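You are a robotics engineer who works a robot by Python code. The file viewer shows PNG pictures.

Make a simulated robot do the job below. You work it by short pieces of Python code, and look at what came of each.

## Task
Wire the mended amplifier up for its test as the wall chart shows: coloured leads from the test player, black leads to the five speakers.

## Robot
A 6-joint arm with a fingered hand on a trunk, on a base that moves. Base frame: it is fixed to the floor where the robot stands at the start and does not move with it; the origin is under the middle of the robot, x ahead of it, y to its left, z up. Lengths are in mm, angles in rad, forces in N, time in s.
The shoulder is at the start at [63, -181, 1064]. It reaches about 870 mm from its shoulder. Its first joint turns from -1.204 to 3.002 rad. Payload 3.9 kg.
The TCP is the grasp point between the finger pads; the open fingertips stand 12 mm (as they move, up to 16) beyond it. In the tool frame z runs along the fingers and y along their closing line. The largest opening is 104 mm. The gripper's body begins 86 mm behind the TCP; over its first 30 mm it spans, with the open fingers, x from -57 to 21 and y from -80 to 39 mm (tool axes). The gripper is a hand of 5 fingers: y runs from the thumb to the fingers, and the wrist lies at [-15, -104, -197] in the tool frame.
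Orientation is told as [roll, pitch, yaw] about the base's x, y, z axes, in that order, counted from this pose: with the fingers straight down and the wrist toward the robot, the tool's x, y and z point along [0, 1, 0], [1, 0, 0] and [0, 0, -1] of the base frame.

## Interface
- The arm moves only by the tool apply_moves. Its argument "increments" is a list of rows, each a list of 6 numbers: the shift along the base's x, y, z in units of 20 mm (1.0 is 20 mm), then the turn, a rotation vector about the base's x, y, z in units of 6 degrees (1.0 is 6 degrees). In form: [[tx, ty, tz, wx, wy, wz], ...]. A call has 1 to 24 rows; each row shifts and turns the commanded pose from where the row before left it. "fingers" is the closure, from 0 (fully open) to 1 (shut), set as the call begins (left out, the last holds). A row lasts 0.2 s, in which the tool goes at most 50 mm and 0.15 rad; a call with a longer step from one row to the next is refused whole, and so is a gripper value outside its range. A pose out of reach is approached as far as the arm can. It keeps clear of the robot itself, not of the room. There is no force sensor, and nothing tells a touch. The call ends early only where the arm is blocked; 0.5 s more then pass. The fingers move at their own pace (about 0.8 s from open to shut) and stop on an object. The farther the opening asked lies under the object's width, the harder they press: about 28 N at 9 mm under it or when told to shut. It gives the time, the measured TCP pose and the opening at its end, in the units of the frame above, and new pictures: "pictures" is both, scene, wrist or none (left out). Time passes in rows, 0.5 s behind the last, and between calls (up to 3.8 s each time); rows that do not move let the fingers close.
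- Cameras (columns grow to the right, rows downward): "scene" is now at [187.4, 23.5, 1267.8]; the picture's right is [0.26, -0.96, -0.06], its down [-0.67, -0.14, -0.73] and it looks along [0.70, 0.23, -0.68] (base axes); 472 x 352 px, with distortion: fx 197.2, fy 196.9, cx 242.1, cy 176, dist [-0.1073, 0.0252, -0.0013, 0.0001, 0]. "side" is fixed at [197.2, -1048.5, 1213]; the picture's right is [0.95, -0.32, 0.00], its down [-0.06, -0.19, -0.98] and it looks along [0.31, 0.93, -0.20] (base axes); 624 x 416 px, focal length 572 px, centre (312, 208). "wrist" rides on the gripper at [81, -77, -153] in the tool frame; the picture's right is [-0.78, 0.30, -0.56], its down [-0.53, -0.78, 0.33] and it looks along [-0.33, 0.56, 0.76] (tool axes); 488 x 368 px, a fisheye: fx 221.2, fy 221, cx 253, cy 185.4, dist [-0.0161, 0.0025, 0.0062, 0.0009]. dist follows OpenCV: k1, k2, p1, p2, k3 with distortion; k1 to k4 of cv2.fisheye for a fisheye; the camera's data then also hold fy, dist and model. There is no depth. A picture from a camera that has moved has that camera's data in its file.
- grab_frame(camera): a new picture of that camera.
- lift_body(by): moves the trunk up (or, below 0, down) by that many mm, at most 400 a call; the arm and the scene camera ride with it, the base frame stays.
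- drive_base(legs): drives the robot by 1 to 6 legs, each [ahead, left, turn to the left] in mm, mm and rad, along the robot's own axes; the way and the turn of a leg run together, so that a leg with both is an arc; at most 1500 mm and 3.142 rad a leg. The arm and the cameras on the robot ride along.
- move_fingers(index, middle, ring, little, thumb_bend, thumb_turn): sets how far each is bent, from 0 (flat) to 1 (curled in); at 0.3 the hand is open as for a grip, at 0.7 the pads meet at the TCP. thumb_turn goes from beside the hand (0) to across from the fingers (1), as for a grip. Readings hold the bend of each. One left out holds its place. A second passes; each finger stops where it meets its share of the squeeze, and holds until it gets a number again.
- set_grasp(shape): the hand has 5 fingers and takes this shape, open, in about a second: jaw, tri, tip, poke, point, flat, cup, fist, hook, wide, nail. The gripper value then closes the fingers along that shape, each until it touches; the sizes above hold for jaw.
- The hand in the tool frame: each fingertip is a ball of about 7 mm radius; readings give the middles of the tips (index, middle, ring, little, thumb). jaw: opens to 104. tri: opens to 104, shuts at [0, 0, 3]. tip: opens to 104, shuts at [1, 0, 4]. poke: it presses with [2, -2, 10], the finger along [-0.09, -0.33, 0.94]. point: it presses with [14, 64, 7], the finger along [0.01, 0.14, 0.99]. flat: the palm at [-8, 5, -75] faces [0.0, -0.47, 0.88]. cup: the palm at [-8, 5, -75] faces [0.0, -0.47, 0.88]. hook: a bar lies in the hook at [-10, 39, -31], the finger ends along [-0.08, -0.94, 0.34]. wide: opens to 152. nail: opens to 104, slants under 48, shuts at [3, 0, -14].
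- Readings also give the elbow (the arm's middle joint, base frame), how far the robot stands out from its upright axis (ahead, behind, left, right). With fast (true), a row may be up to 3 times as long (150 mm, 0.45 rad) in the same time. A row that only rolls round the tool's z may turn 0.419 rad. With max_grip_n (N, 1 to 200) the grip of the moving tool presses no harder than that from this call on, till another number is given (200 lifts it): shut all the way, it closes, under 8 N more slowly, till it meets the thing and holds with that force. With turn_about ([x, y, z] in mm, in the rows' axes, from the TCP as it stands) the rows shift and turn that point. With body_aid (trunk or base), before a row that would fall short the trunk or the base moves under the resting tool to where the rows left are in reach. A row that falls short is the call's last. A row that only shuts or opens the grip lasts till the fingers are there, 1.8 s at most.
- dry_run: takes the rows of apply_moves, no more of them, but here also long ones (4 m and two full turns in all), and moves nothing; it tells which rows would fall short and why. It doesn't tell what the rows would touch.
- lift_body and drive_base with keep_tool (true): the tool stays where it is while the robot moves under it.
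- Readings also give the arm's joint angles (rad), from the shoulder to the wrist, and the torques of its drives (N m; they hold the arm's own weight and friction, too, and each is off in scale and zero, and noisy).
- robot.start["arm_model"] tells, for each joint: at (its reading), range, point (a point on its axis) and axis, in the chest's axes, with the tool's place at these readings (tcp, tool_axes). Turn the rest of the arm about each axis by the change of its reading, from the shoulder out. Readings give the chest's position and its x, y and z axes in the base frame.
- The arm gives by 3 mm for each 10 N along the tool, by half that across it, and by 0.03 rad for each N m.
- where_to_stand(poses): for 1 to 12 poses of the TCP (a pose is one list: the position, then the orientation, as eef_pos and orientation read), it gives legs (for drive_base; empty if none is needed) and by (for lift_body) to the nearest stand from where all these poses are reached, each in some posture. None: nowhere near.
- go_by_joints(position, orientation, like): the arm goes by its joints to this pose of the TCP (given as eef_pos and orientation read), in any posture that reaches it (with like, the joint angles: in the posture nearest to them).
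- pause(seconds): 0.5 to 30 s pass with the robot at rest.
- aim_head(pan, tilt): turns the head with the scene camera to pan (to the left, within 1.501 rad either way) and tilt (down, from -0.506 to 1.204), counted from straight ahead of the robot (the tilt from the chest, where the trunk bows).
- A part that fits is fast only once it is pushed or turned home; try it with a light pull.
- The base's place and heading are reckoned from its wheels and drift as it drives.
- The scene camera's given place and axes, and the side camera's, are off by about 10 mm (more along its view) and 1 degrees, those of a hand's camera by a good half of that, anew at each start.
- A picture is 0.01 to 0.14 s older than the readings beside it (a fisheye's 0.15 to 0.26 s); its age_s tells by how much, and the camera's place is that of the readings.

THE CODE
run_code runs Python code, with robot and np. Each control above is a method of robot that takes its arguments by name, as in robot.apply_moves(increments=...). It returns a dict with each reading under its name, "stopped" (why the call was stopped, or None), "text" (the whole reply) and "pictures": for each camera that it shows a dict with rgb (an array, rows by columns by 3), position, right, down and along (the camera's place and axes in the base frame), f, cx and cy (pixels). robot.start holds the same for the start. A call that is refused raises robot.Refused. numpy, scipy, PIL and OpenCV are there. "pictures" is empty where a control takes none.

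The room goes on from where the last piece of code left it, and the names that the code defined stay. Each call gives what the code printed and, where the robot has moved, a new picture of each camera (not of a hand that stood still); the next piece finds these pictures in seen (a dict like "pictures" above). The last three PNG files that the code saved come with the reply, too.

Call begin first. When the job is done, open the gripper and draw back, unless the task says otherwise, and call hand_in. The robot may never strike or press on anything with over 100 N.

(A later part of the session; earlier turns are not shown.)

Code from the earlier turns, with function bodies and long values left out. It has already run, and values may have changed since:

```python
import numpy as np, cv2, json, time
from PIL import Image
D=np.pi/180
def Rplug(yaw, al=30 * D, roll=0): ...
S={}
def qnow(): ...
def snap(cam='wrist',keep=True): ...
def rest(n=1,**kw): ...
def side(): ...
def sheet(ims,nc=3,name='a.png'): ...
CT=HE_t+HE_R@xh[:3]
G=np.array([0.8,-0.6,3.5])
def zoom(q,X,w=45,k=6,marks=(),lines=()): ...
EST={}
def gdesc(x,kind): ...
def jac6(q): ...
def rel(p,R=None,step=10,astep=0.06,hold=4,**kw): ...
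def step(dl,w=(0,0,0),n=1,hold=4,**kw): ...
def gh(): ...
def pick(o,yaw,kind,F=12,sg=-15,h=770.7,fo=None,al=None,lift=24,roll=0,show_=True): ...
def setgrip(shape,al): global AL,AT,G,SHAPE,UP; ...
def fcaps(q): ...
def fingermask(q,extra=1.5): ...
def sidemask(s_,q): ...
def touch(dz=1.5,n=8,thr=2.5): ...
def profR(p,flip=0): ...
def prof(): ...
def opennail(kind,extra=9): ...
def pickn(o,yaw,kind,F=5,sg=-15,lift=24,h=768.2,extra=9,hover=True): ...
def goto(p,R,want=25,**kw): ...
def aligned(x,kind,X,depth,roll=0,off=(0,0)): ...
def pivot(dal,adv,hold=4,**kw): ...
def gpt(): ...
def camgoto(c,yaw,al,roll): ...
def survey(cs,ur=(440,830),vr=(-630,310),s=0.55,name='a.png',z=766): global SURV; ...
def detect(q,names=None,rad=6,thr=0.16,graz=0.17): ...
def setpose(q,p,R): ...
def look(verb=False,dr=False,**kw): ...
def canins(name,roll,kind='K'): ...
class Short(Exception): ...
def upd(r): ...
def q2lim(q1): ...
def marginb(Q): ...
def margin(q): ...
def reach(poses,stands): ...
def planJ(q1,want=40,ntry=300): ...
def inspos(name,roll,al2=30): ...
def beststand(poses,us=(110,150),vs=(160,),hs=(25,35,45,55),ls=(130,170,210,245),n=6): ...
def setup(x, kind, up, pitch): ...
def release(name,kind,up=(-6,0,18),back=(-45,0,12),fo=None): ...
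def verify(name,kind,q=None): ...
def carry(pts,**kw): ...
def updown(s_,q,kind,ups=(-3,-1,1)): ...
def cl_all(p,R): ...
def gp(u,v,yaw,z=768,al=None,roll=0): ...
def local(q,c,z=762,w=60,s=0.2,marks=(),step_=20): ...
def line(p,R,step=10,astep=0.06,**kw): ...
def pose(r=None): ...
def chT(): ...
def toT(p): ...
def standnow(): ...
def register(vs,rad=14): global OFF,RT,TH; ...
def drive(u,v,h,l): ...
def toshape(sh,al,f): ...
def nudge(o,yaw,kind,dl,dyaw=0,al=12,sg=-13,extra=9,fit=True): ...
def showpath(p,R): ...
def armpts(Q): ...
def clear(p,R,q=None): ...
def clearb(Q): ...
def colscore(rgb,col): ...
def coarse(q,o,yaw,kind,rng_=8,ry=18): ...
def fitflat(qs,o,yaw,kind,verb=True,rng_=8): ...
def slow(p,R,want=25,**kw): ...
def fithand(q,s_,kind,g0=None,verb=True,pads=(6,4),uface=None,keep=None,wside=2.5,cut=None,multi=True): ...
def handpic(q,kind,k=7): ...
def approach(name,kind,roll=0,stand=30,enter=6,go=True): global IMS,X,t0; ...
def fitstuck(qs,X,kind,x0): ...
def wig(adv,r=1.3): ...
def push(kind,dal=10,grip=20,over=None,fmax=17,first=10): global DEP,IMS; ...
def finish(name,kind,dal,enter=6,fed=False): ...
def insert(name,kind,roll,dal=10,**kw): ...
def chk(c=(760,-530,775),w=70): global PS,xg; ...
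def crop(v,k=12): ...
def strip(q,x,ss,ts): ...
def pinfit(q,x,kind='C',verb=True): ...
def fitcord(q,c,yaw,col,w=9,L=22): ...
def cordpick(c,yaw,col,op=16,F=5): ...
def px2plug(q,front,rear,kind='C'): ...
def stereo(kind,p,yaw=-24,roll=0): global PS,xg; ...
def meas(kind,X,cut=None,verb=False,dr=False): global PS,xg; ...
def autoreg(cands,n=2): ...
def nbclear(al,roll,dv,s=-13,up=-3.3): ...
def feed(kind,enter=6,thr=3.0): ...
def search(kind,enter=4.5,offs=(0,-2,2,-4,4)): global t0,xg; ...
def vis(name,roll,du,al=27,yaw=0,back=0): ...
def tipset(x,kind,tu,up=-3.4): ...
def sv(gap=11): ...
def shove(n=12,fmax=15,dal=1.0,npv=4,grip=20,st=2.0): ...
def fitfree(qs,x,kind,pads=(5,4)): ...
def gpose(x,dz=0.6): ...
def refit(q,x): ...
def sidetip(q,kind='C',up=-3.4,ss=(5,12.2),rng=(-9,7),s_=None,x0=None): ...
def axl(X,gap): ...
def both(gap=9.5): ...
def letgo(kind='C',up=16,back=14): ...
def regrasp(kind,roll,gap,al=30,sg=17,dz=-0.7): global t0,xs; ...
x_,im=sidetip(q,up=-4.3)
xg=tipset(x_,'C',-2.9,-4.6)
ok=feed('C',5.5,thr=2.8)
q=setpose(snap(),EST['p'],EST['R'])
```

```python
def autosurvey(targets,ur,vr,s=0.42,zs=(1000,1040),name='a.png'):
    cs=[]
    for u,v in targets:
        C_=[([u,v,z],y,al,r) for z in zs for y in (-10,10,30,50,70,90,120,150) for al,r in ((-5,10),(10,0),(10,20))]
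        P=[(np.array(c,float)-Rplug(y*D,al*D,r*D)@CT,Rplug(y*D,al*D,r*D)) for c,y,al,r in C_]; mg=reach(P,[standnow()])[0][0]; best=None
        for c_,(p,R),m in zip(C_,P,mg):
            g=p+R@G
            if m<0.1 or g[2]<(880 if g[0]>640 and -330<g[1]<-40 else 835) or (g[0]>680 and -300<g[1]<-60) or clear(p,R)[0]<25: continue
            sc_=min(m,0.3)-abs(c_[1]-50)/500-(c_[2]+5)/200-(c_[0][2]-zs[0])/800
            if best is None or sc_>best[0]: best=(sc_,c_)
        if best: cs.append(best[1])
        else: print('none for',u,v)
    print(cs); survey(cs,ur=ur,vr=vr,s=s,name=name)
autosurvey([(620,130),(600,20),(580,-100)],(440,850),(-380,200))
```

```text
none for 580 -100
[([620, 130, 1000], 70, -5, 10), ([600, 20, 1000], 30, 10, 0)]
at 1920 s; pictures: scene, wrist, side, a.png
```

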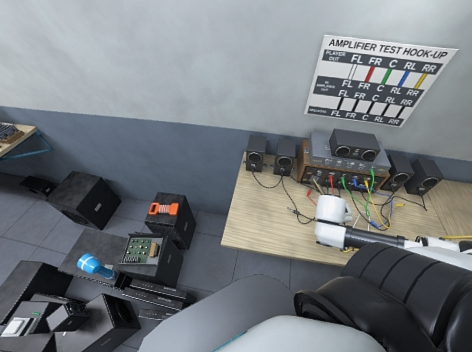

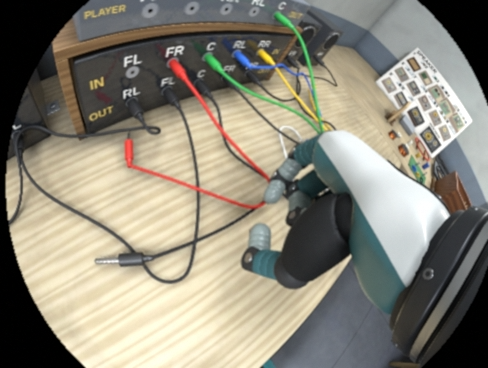

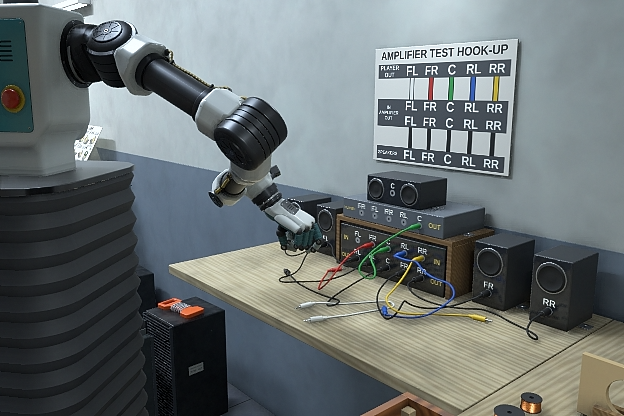

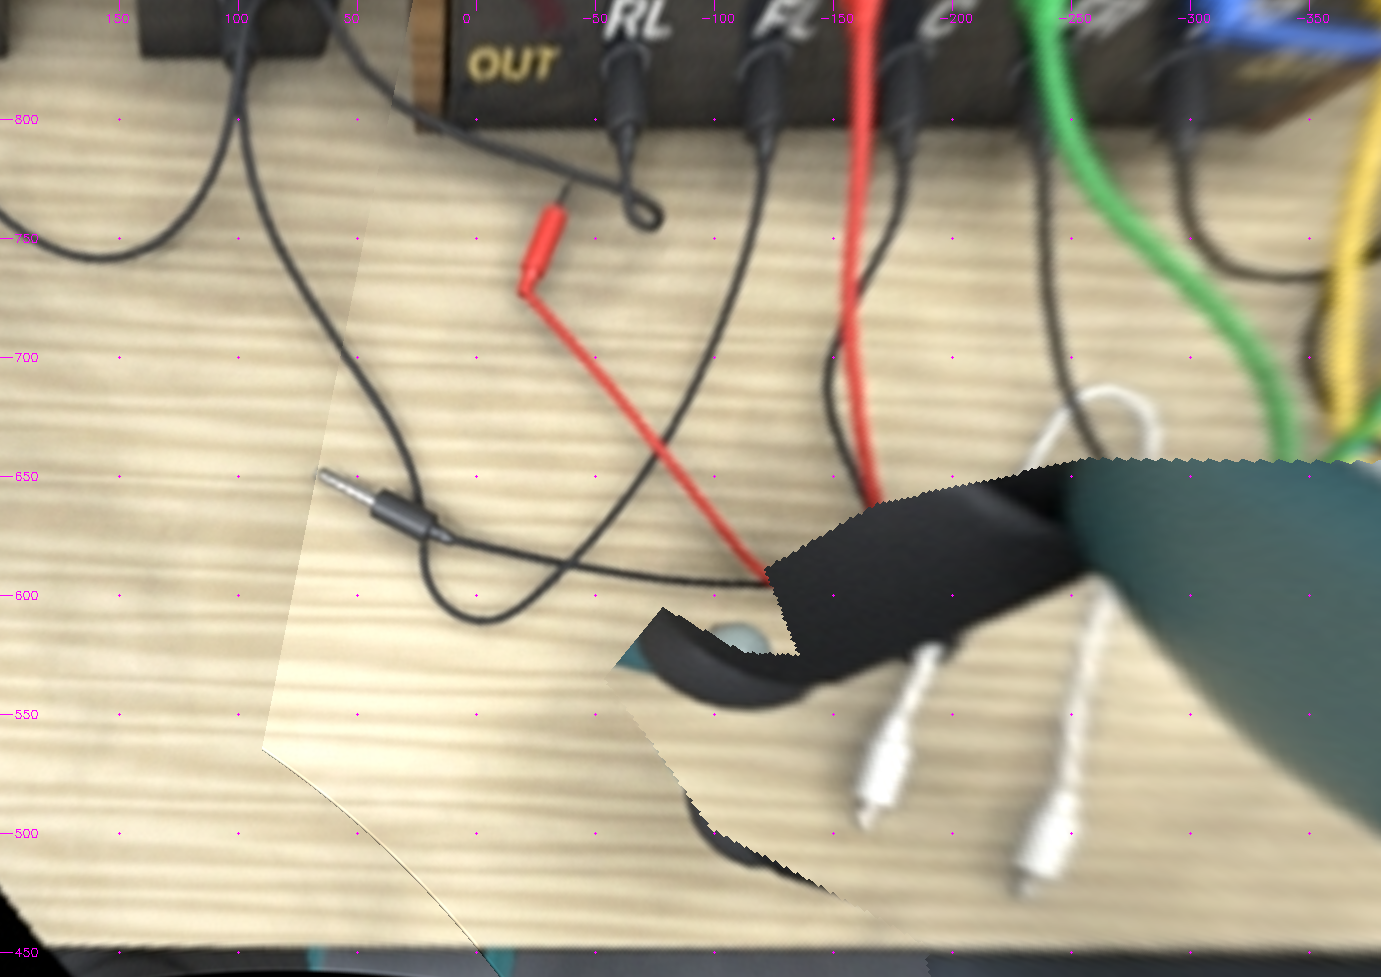

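```python
setgrip('nail',0)
print(reach([gp(697,-47,41),gp(697,-47,41,800),gp(670,-40,41,790),gp(650,-20,41,850),gp(660,120,53,850),gp(650,130,53,800),gp(625,100,53,772)],[standnow()])[0],cl_all(*gp(697,-47,41)))
line(*gp(640,-20,41,850,5))
cordpick((697,-47),41*D,'red')
```

```text
[[0.55 0.57 0.54 0.35 0.24 0.17 0.16]] [ 85.  98. 122.  76.  63.  62.  66.  56.  30.  32.  32.  22.  24.  18.  20.  20.   4.]
cord 31 [ 0.01 -2.66] 0.06
cord 21 [ 0.02 -1.  ] 0.06
769.5
  down 768.1 [ 0.03  0.18 -0.12]
  down 767.9 [ 0.05  0.34 -0.78]
  down 767.4 [-1.02  0.53 -2.68]
shut 0.1
lifted 0.1
at 1936 s; pictures: scene, wrist, side, a.png
```

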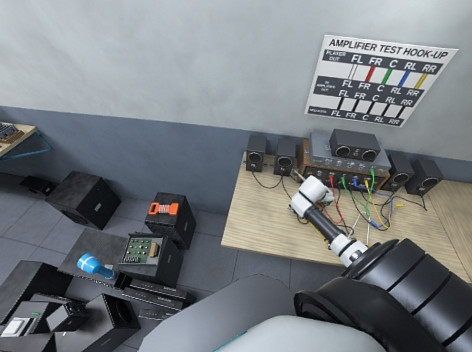

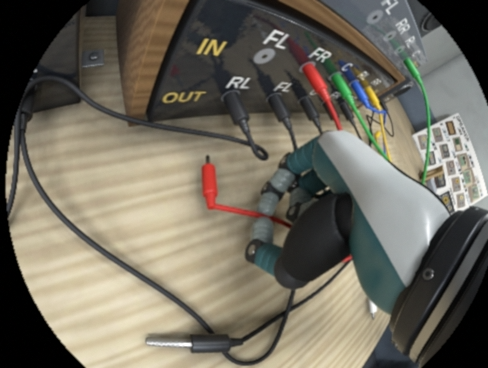

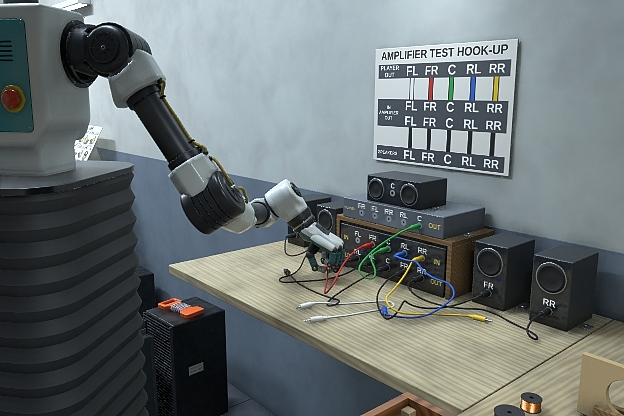

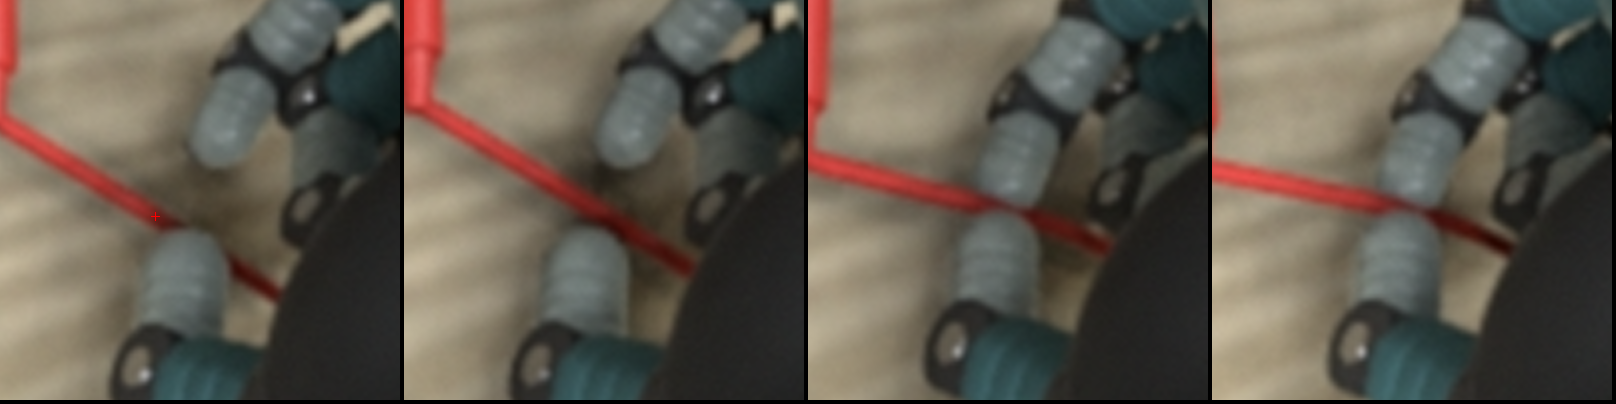

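```python
IM2=[]
for u,v,z,y in [(665,-45,785,41),(645,-35,830,41),(645,20,858,45),(655,140,858,53)]:
    line(*gp(u,v,y,z),step=8); rest(2); IM2.append(zoom(side(),gpt()-[0,0,25],40,5))
for u,v,z,y in [(650,135,825,53),(635,115,795,53),(618,95,774,53)]:
    line(*gp(u,v,y,z),step=6); rest(2); IM2.append(zoom(side(),gpt()-[0,0,15],40,5))
sheet(IM2,4)
```

```text
at 1956 s; pictures: scene, wrist, side, a.png
```

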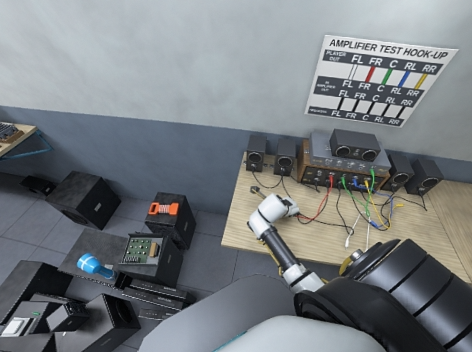

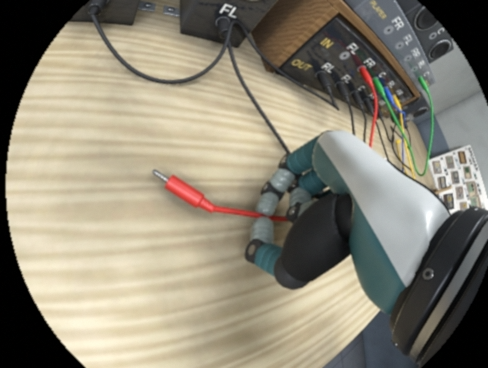

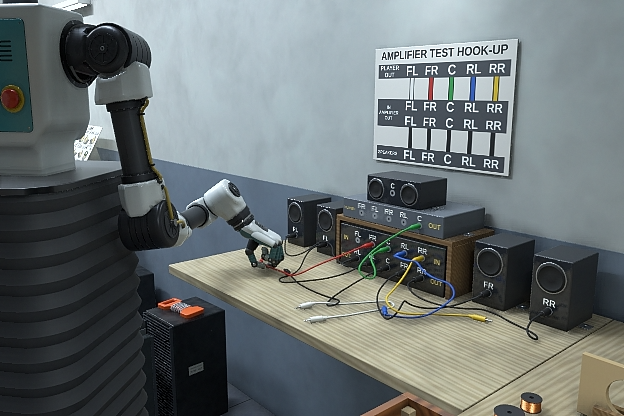

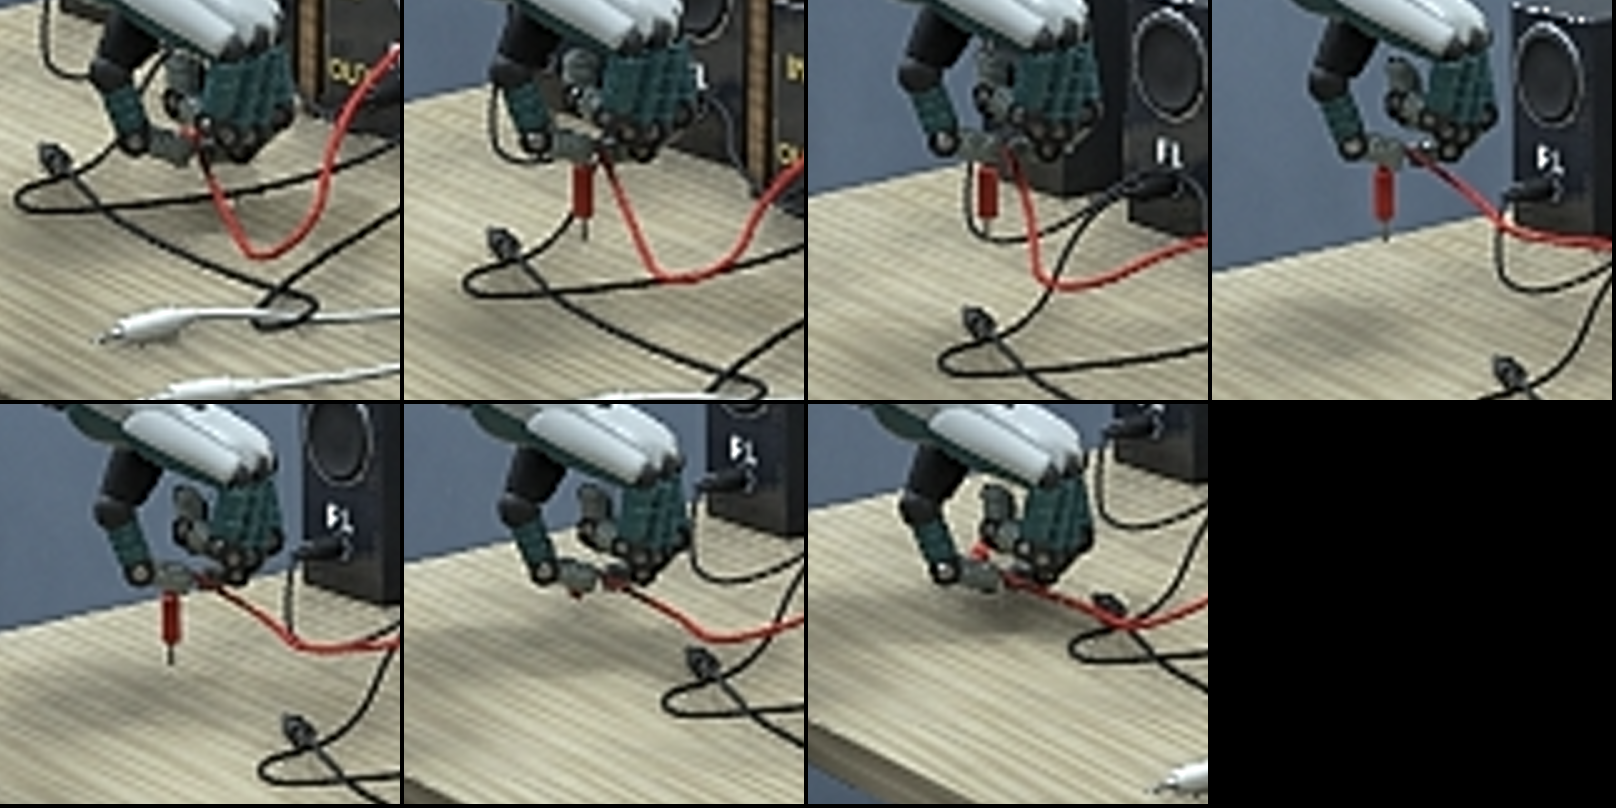

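```python
step([0,0,-4],hold=2); rest(4,fingers=0.8,max_grip_n=200); step([0,0,45],n=4); q=look()
setgrip('nail',27)
P=[gp(528,-169,168),gp(528,-169,168,800),gp(500,-240,160),gp(500,-240,160,800)]+inspos('inFL',-12,30)+[gp(705,-45,-27,853,roll=-10),gp(775,-53,0,832,45,-10)]+inspos('plFL',-12,30)[1:]
print(reach(P,[standnow()])[0])
beststand(P,us=(70,110),vs=(0,60,120,170),hs=(20,30,39),ls=(170,210,245),n=10)
```

```text
[[0.53 0.4  0.23 0.27 0.38 0.45 0.55 0.06 0.34 0.3  0.4 ]]
[110. 120.  30. 245.] [0.56 0.62 0.43 0.62 0.29 0.35 0.26 0.25 0.28 0.47 0.5 ]
[110. 170.  20. 210.] [0.33 0.34 0.23 0.41 0.25 0.31 0.3  0.28 0.31 0.43 0.45]
[ 70. 170.  20. 170.] [0.24 0.25 0.21 0.32 0.32 0.37 0.21 0.28 0.36 0.49 0.52]
[110. 170.  20. 170.] [0.36 0.39 0.43 0.5  0.26 0.31 0.35 0.19 0.31 0.45 0.48]
[110. 120.  20. 210.] [0.39 0.4  0.49 0.54 0.17 0.24 0.21 0.21 0.23 0.33 0.37]
[110. 120.  20. 170.] [0.42 0.45 0.57 0.64 0.17 0.23 0.28 0.17 0.23 0.35 0.39]
[110. 170.  30. 210.] [0.53 0.6  0.31 0.5  0.37 0.44 0.47 0.17 0.41 0.41 0.52]
[ 70. 170.  30. 170.] [0.45 0.51 0.3  0.47 0.46 0.51 0.46 0.16 0.49 0.4  0.52]
[110.   0.  39. 245.] [0.81 0.71 0.56 0.42 0.25 0.32 0.15 0.16 0.18 0.32 0.42]
[ 70. 120.  30. 210.] [0.48 0.53 0.4  0.58 0.36 0.38 0.15 0.25 0.32 0.47 0.55]
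at 1961 s; pictures: scene, wrist, side
```

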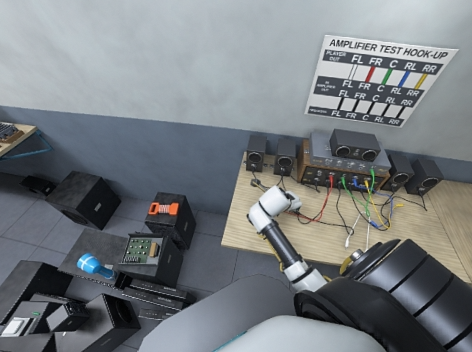

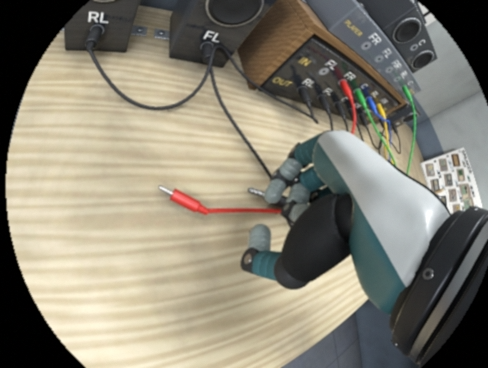

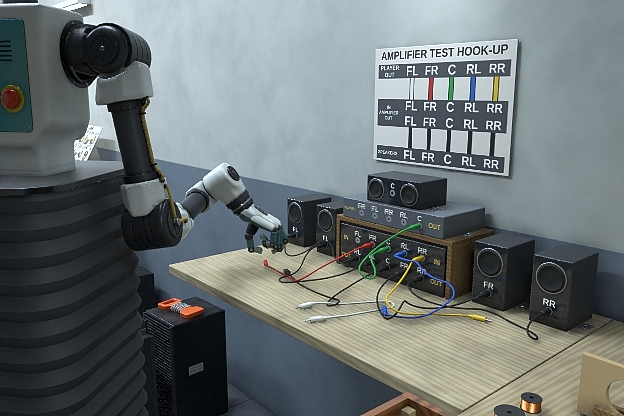

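```python
line(*gp(610,110,53,880,0))
drive(110,120,30,245)
autoreg([(u,v,y,z,al) for z,al in ((900,10),(890,20),(900,25)) for u,v,y in ((670,-40,25),(660,0,40),(650,-60,10),(650,40,20))])
autosurvey([(600,-30),(570,-150),(560,-250),(600,-330)],(440,850),(-500,200),s=0.42,zs=(1000,1040,1080))
```

```text
(111.3, 120.9, 0.5150320141058702, 244.0) [593.83 -25.29 898.4 ]
at (670, -40, 25, 900, 10)
at (660, 0, 40, 900, 10)
reg 6 [-0.01 -0.55  0.6  -0.19 -0.66 -5.36] 0.04
reg 6 [-0.29 -0.78 -0.58 -0.67 -0.93 -4.9 ] 0.03
turn mrad 4.3 shift [ 0.52 -0.13  0.19] (111.3, 118.5, 0.5193720588129969, 244.0)
[([600, -30, 1000], 50, -5, 10), ([570, -150, 1000], 10, 10, 0), ([560, -250, 1000], 120, 10, 20), ([600, -330, 1000], 120, -5, 10)]
at 1989 s; pictures: scene, wrist, side, a.png
```

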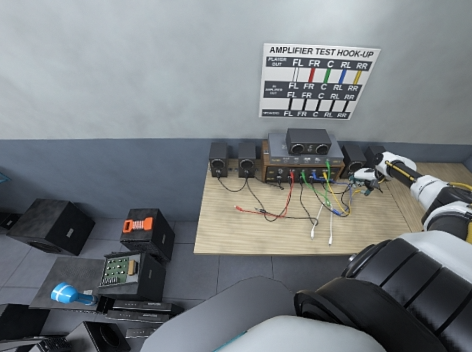

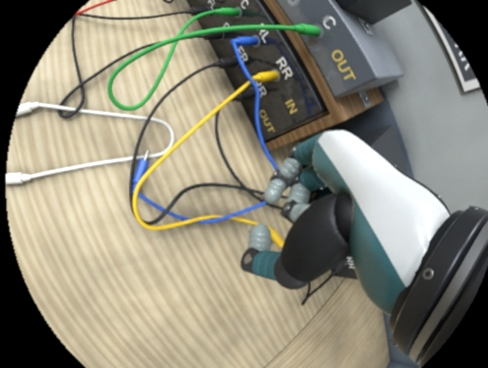

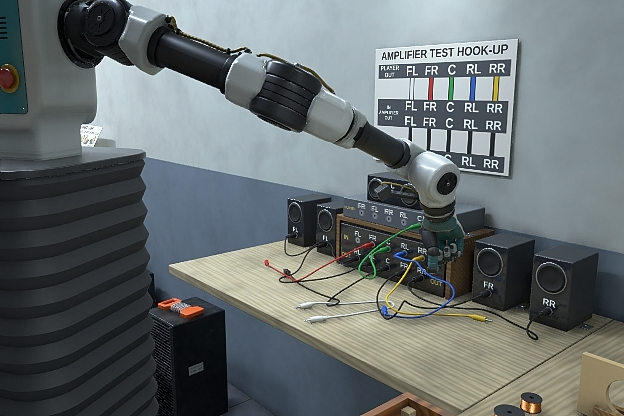

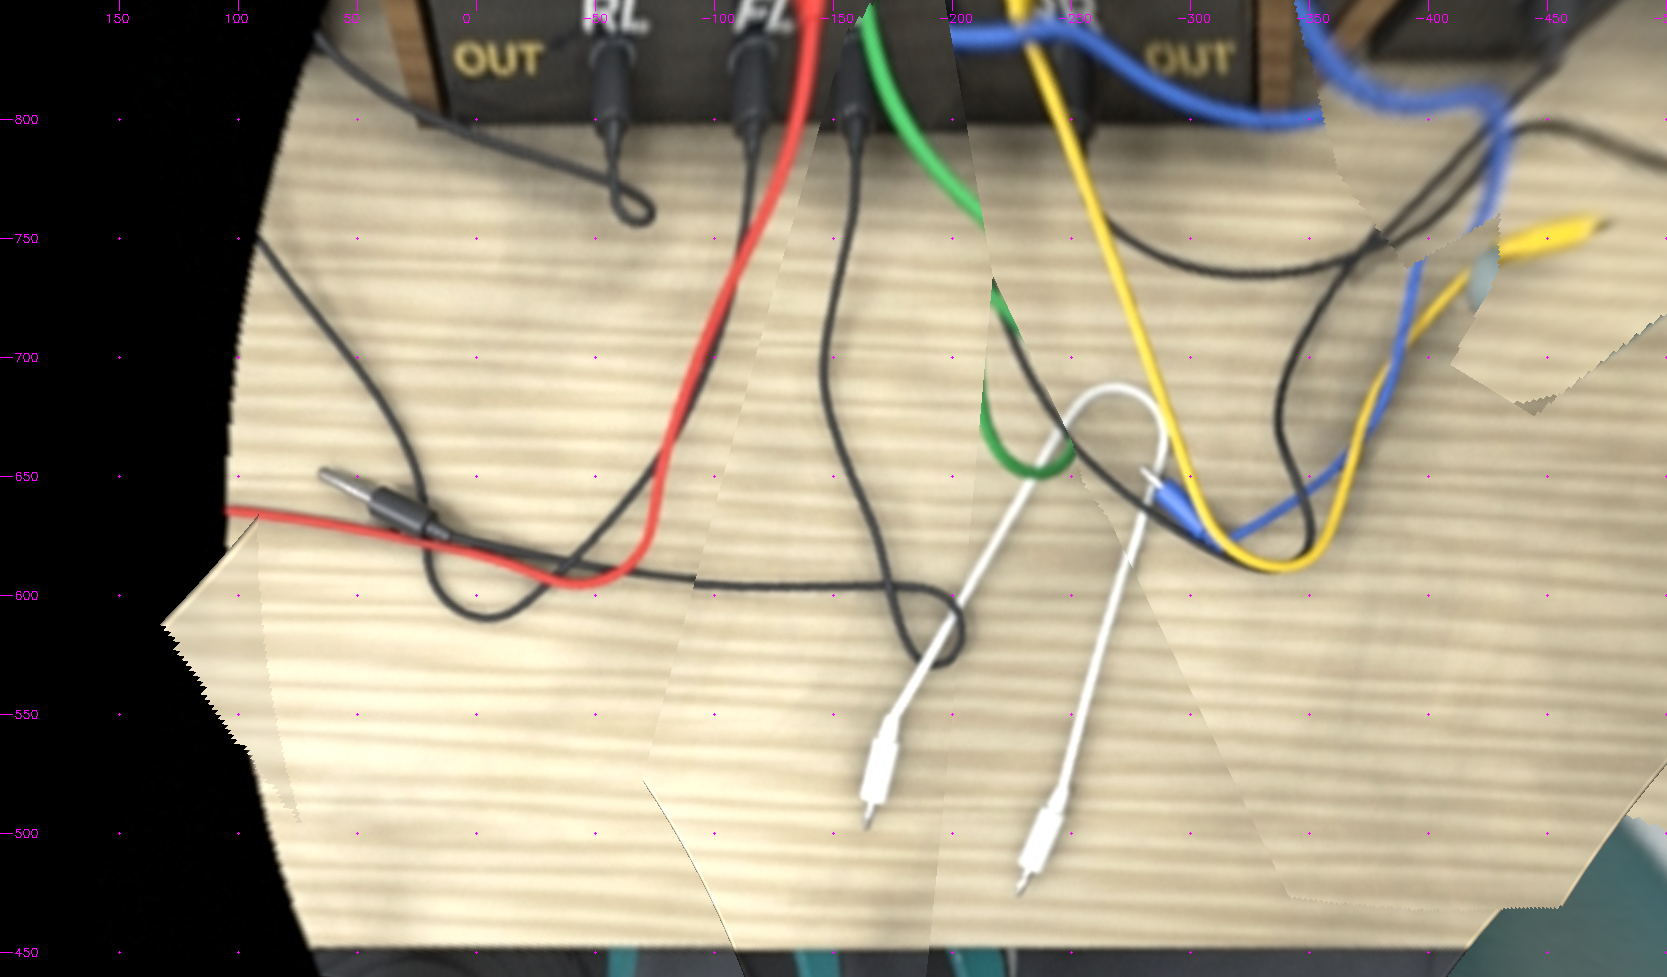

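```python
setgrip('nail',0)
W=[(614,-213,768,152),(614,-213,800,152),(608,-240,780,140),(590,-290,780,125),(560,-340,780,118),(540,-380,775,115),(540,-380,820,115)]
print(reach([gp(u,v,y,z) for u,v,z,y in W],[standnow()])[0]); print(gpt(),qnow())
pa=showpath(*gp(580,-215,152,840))
Image.fromarray(zoom(side(),np.array([630,-220,790.]),50,8,[np.array([614,-213,762.]),np.array([640,-235,790.])])).save('a.png')
```

```text
[[ 0.6   0.51  0.37  0.14  0.08 -1.   -1.  ]]
[ 688.76 -378.61  864.84] [-0.29  1.24  1.01  1.74 -0.74 -0.79]
[ 685. -360.  865.] yaw 126 pitch -4 (59.1, 11)
[ 655. -295.  860.] yaw 141 pitch -3 (75.6, 5)
[ 599. -230.  845.] yaw 150 pitch -1 (80.3, 16)
[ 580. -215.  840.] yaw 152 pitch -0 (75.6, 16)
at 1989 s; pictures: a.png
```

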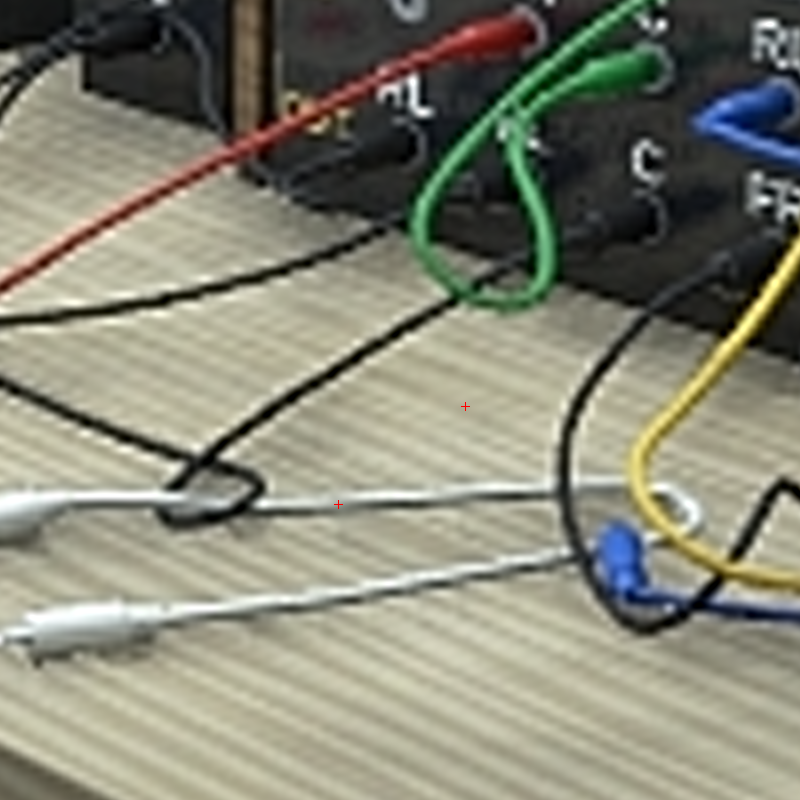

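```python
for u,v in ((590,-290),(560,-320),(530,-345),(510,-360)):
    print(u,v,reach([gp(u,v,y,z) for z in (776,815) for y in (125,140,155,170)],[standnow()])[0])
line(*gp(640,-380,130,880)); slow(*gp(545,-230,152,850)); line(*gp(560,-205,152,802)); 
cordpick((614,-213),152*D,'white',op=15)
```

```text
590 -290 [[ 0.15  0.45  0.52  0.33 -1.    0.29  0.54  0.55]]
560 -320 [[ 0.21  0.41  0.48  0.3  -1.   -1.    0.32  0.52]]
530 -345 [[-1.    0.23  0.44  0.28 -1.   -1.    0.15  0.45]]
510 -360 [[-1.    0.13  0.4   0.26 -1.   -1.    0.06  0.37]]
Traceback (most recent call last):
  File "code241", line 4, in <module>
    line(*gp(640,-380,130,880)); slow(*gp(545,-230,152,850)); line(*gp(560,-205,152,802));
                                 ~~~~^^^^^^^^^^^^^^^^^^^^^^^
  File "code100", line 4, in slow
    if q1 is None: raise Short('no IK')
                   ^^^^^^^^^^^^^^^^^^^^
Short: no IK
at 1991 s; pictures: scene, wrist, side
```

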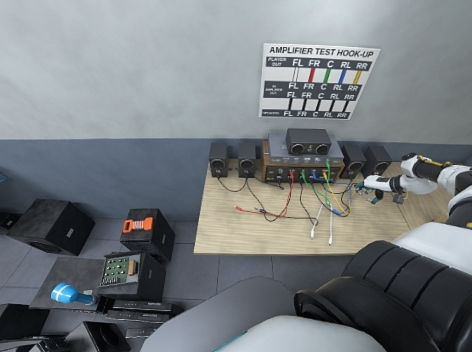

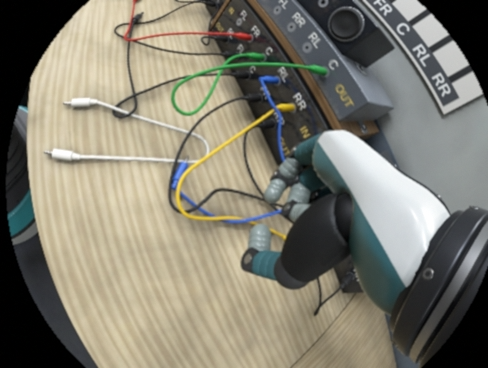

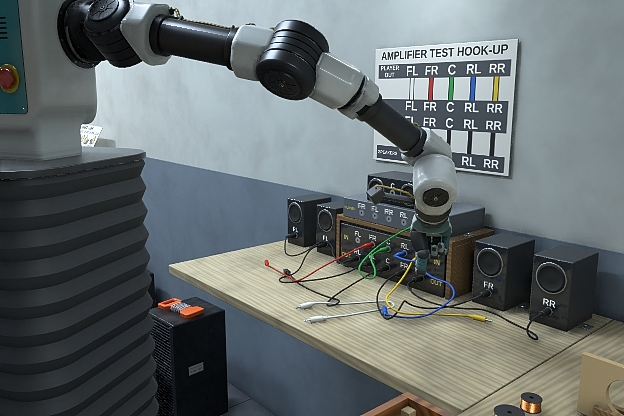

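```python
W=[(590,-340,845,160),(555,-290,815,162),(555,-215,802,158),(590,-210,802,152)]
print(reach([gp(u,v,y,z) for u,v,z,y in W],[standnow()])[0]); carry(W)
cordpick((614,-213),152*D,'white',op=15)
```

```text
[[0.46 0.37 0.36 0.39]]
cord 27 [-0.04 -0.62] 0.17
cord 15 [-0.01 -0.63] 0.06
769.5
  down 769.0 [ 0.22  0.31 -1.93]
  down 767.7 [-0.    0.01 -0.35]
  down 767.0 [ 0.72 -0.31 -2.7 ]
shut 0.0
lifted 0.0
at 2012 s; pictures: scene, wrist, side, a.png
```

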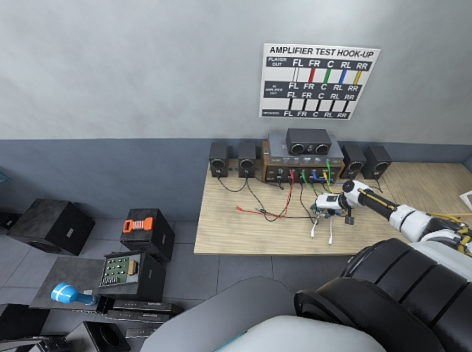

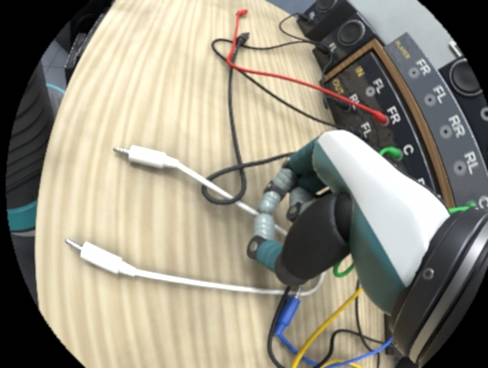

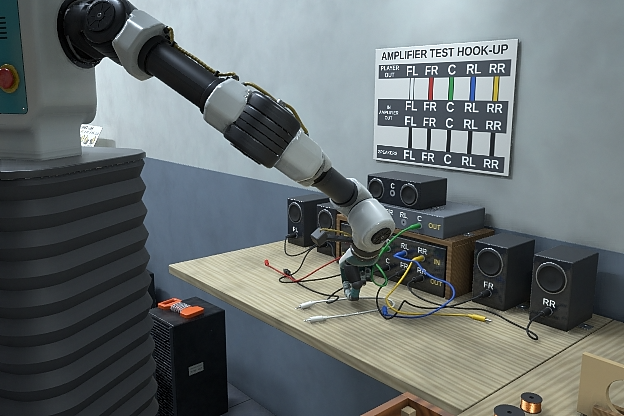

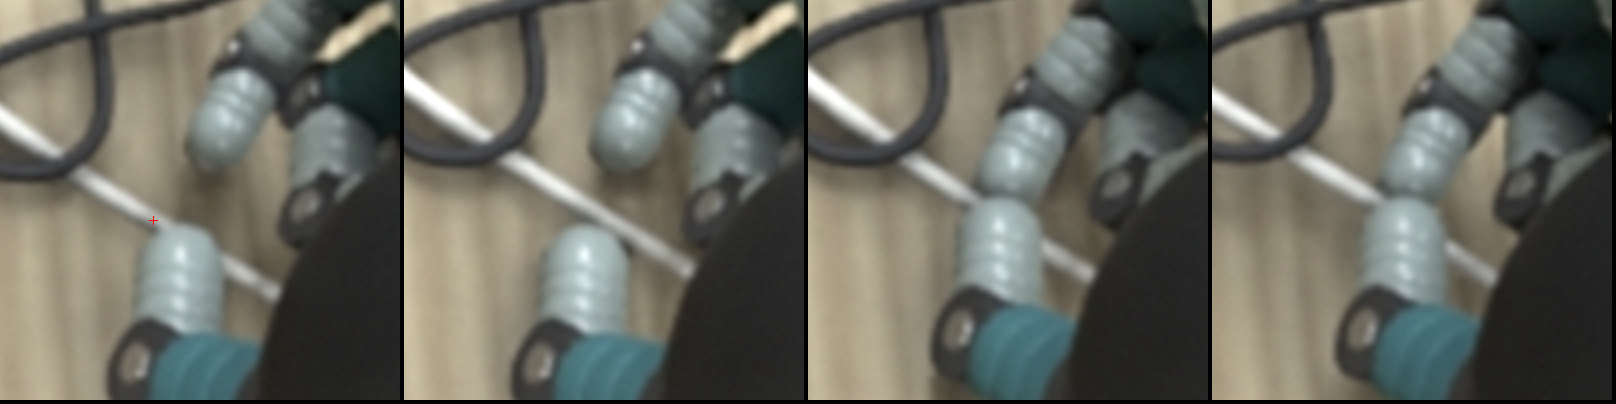

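```python
IM2=[]
for u,v,z,y in [(596,-240,786,150),(572,-278,788,150),(548,-315,786,150),(528,-345,782,150)]:
    line(*gp(u,v,y,z),step=5); rest(2); q=look(); IM2.append(q['rgb'][20:330,40:350])
sheet(IM2,4)
```

```text
at 2028 s; pictures: scene, wrist, side, a.png
```

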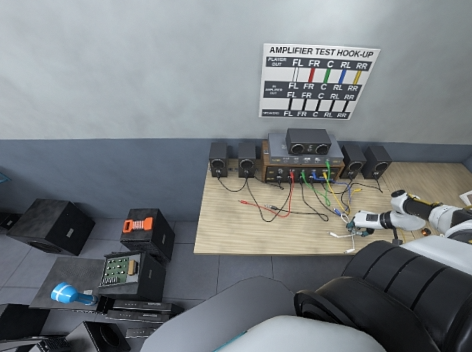

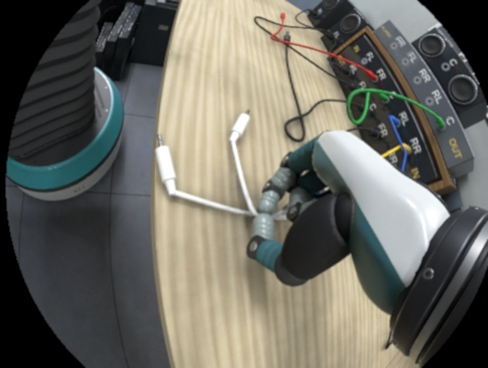

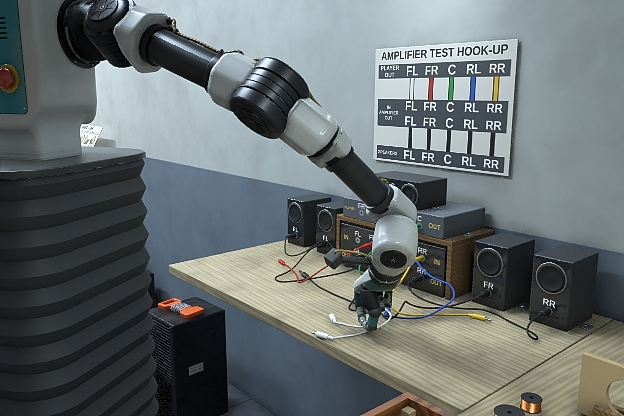

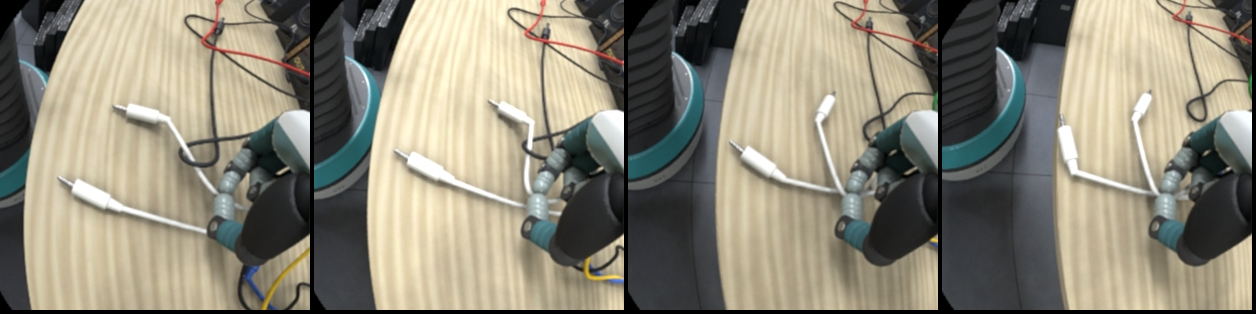

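```python
IM2=[q['rgb'][20:330,40:350]]
for u,v,z,y in [(545,-352,780,150),(562,-362,778,150)]:
    line(*gp(u,v,y,z),step=5); rest(2); q=look(); IM2.append(q['rgb'][20:330,40:350])
IM2.append(zoom(side(),np.array([540,-320,770.]),52,3)); sheet(IM2,4)
```

```text
at 2034 s; pictures: scene, wrist, side, a.png
```

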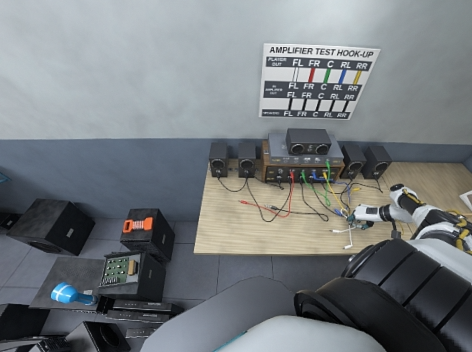

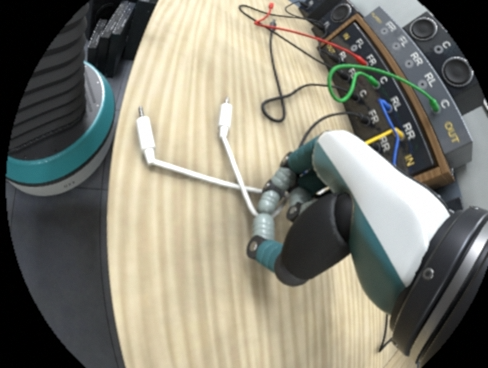

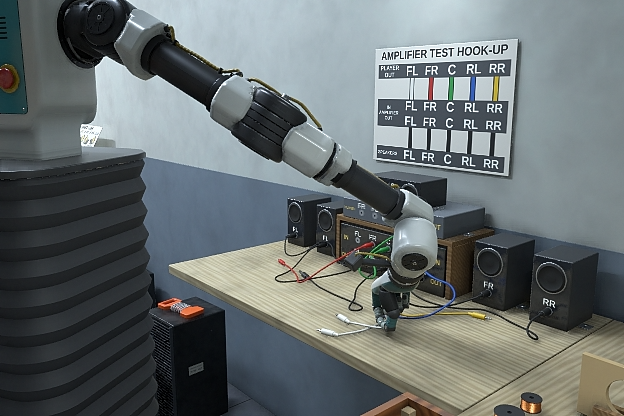

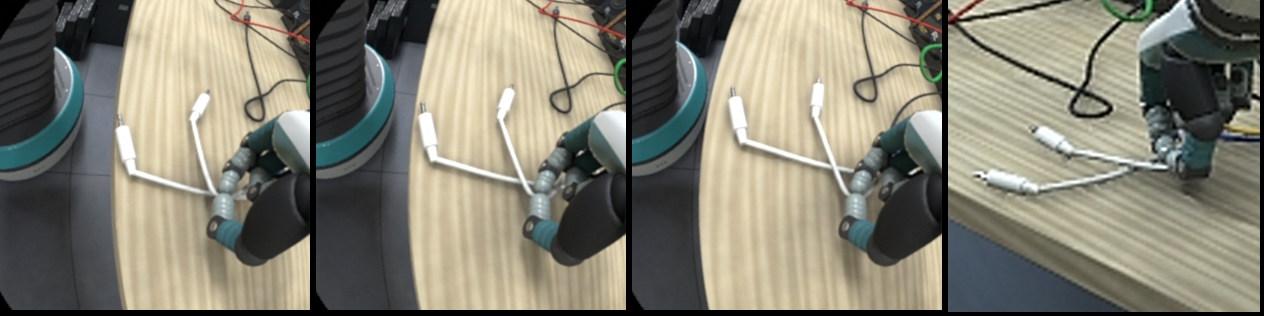

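```python
import inspect
p,R=pose(); EST['p'],EST['R']=p,R
print(gpt())
step([0,0,-5],n=2)
rest(4,fingers=0.8,max_grip_n=200)
step([0,0,30],n=3)
line(*gp(562,-362,160,840,0))
autosurvey([(520,-260),(620,-330),(560,-150),(700,-420)],ur=(430,830),vr=(-560,-40),s=0.4)
```

```text
[ 562.38 -361.29  776.69]
[([520, -260, 1000], 150, 10, 0), ([620, -330, 1000], 90, -5, 10), ([560, -150, 1000], 10, 10, 0), ([700, -420, 1000], 30, -5, 10)]
at 2057 s; pictures: scene, wrist, side, a.png
```

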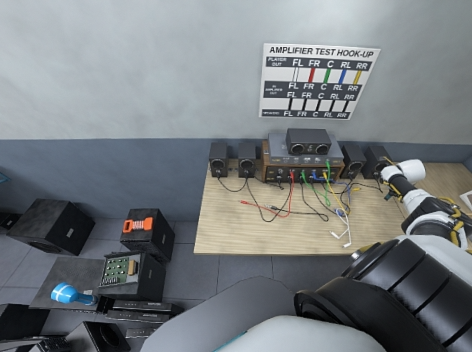

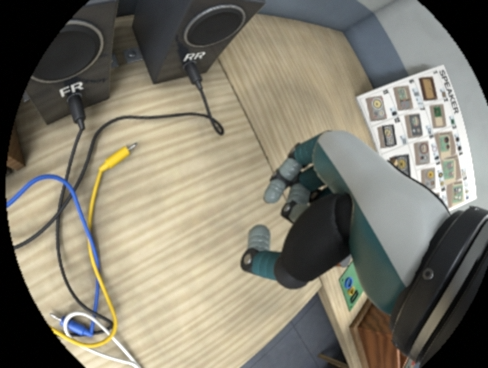

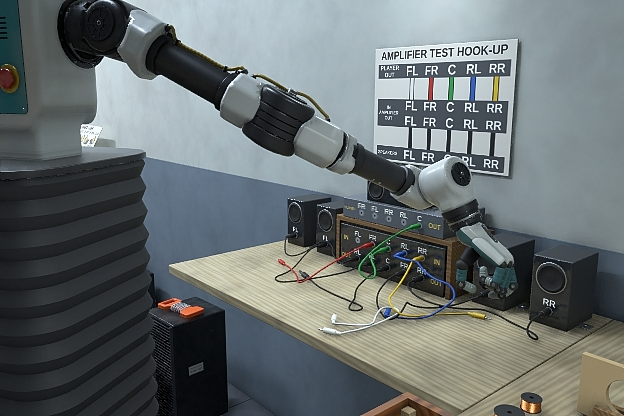

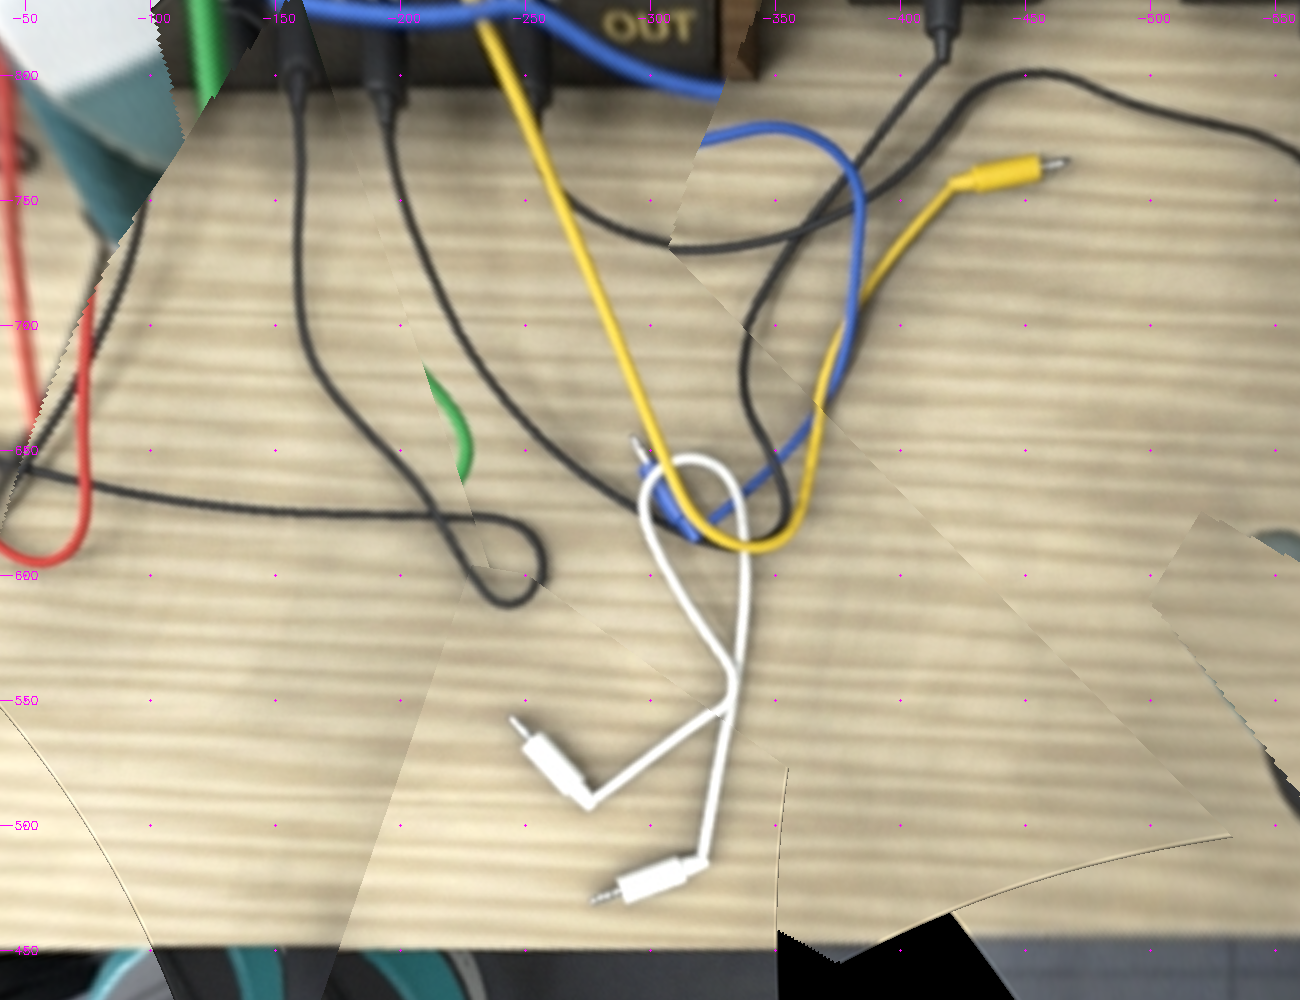

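```python
ims=[zoom(q,np.array([630,-320,770.]),40,8) for q in SURV]+[zoom(side(),np.array([630,-320,770.]),32,10)]
sheet(ims,3)
```

```text
at 2057 s; pictures: a.png
```

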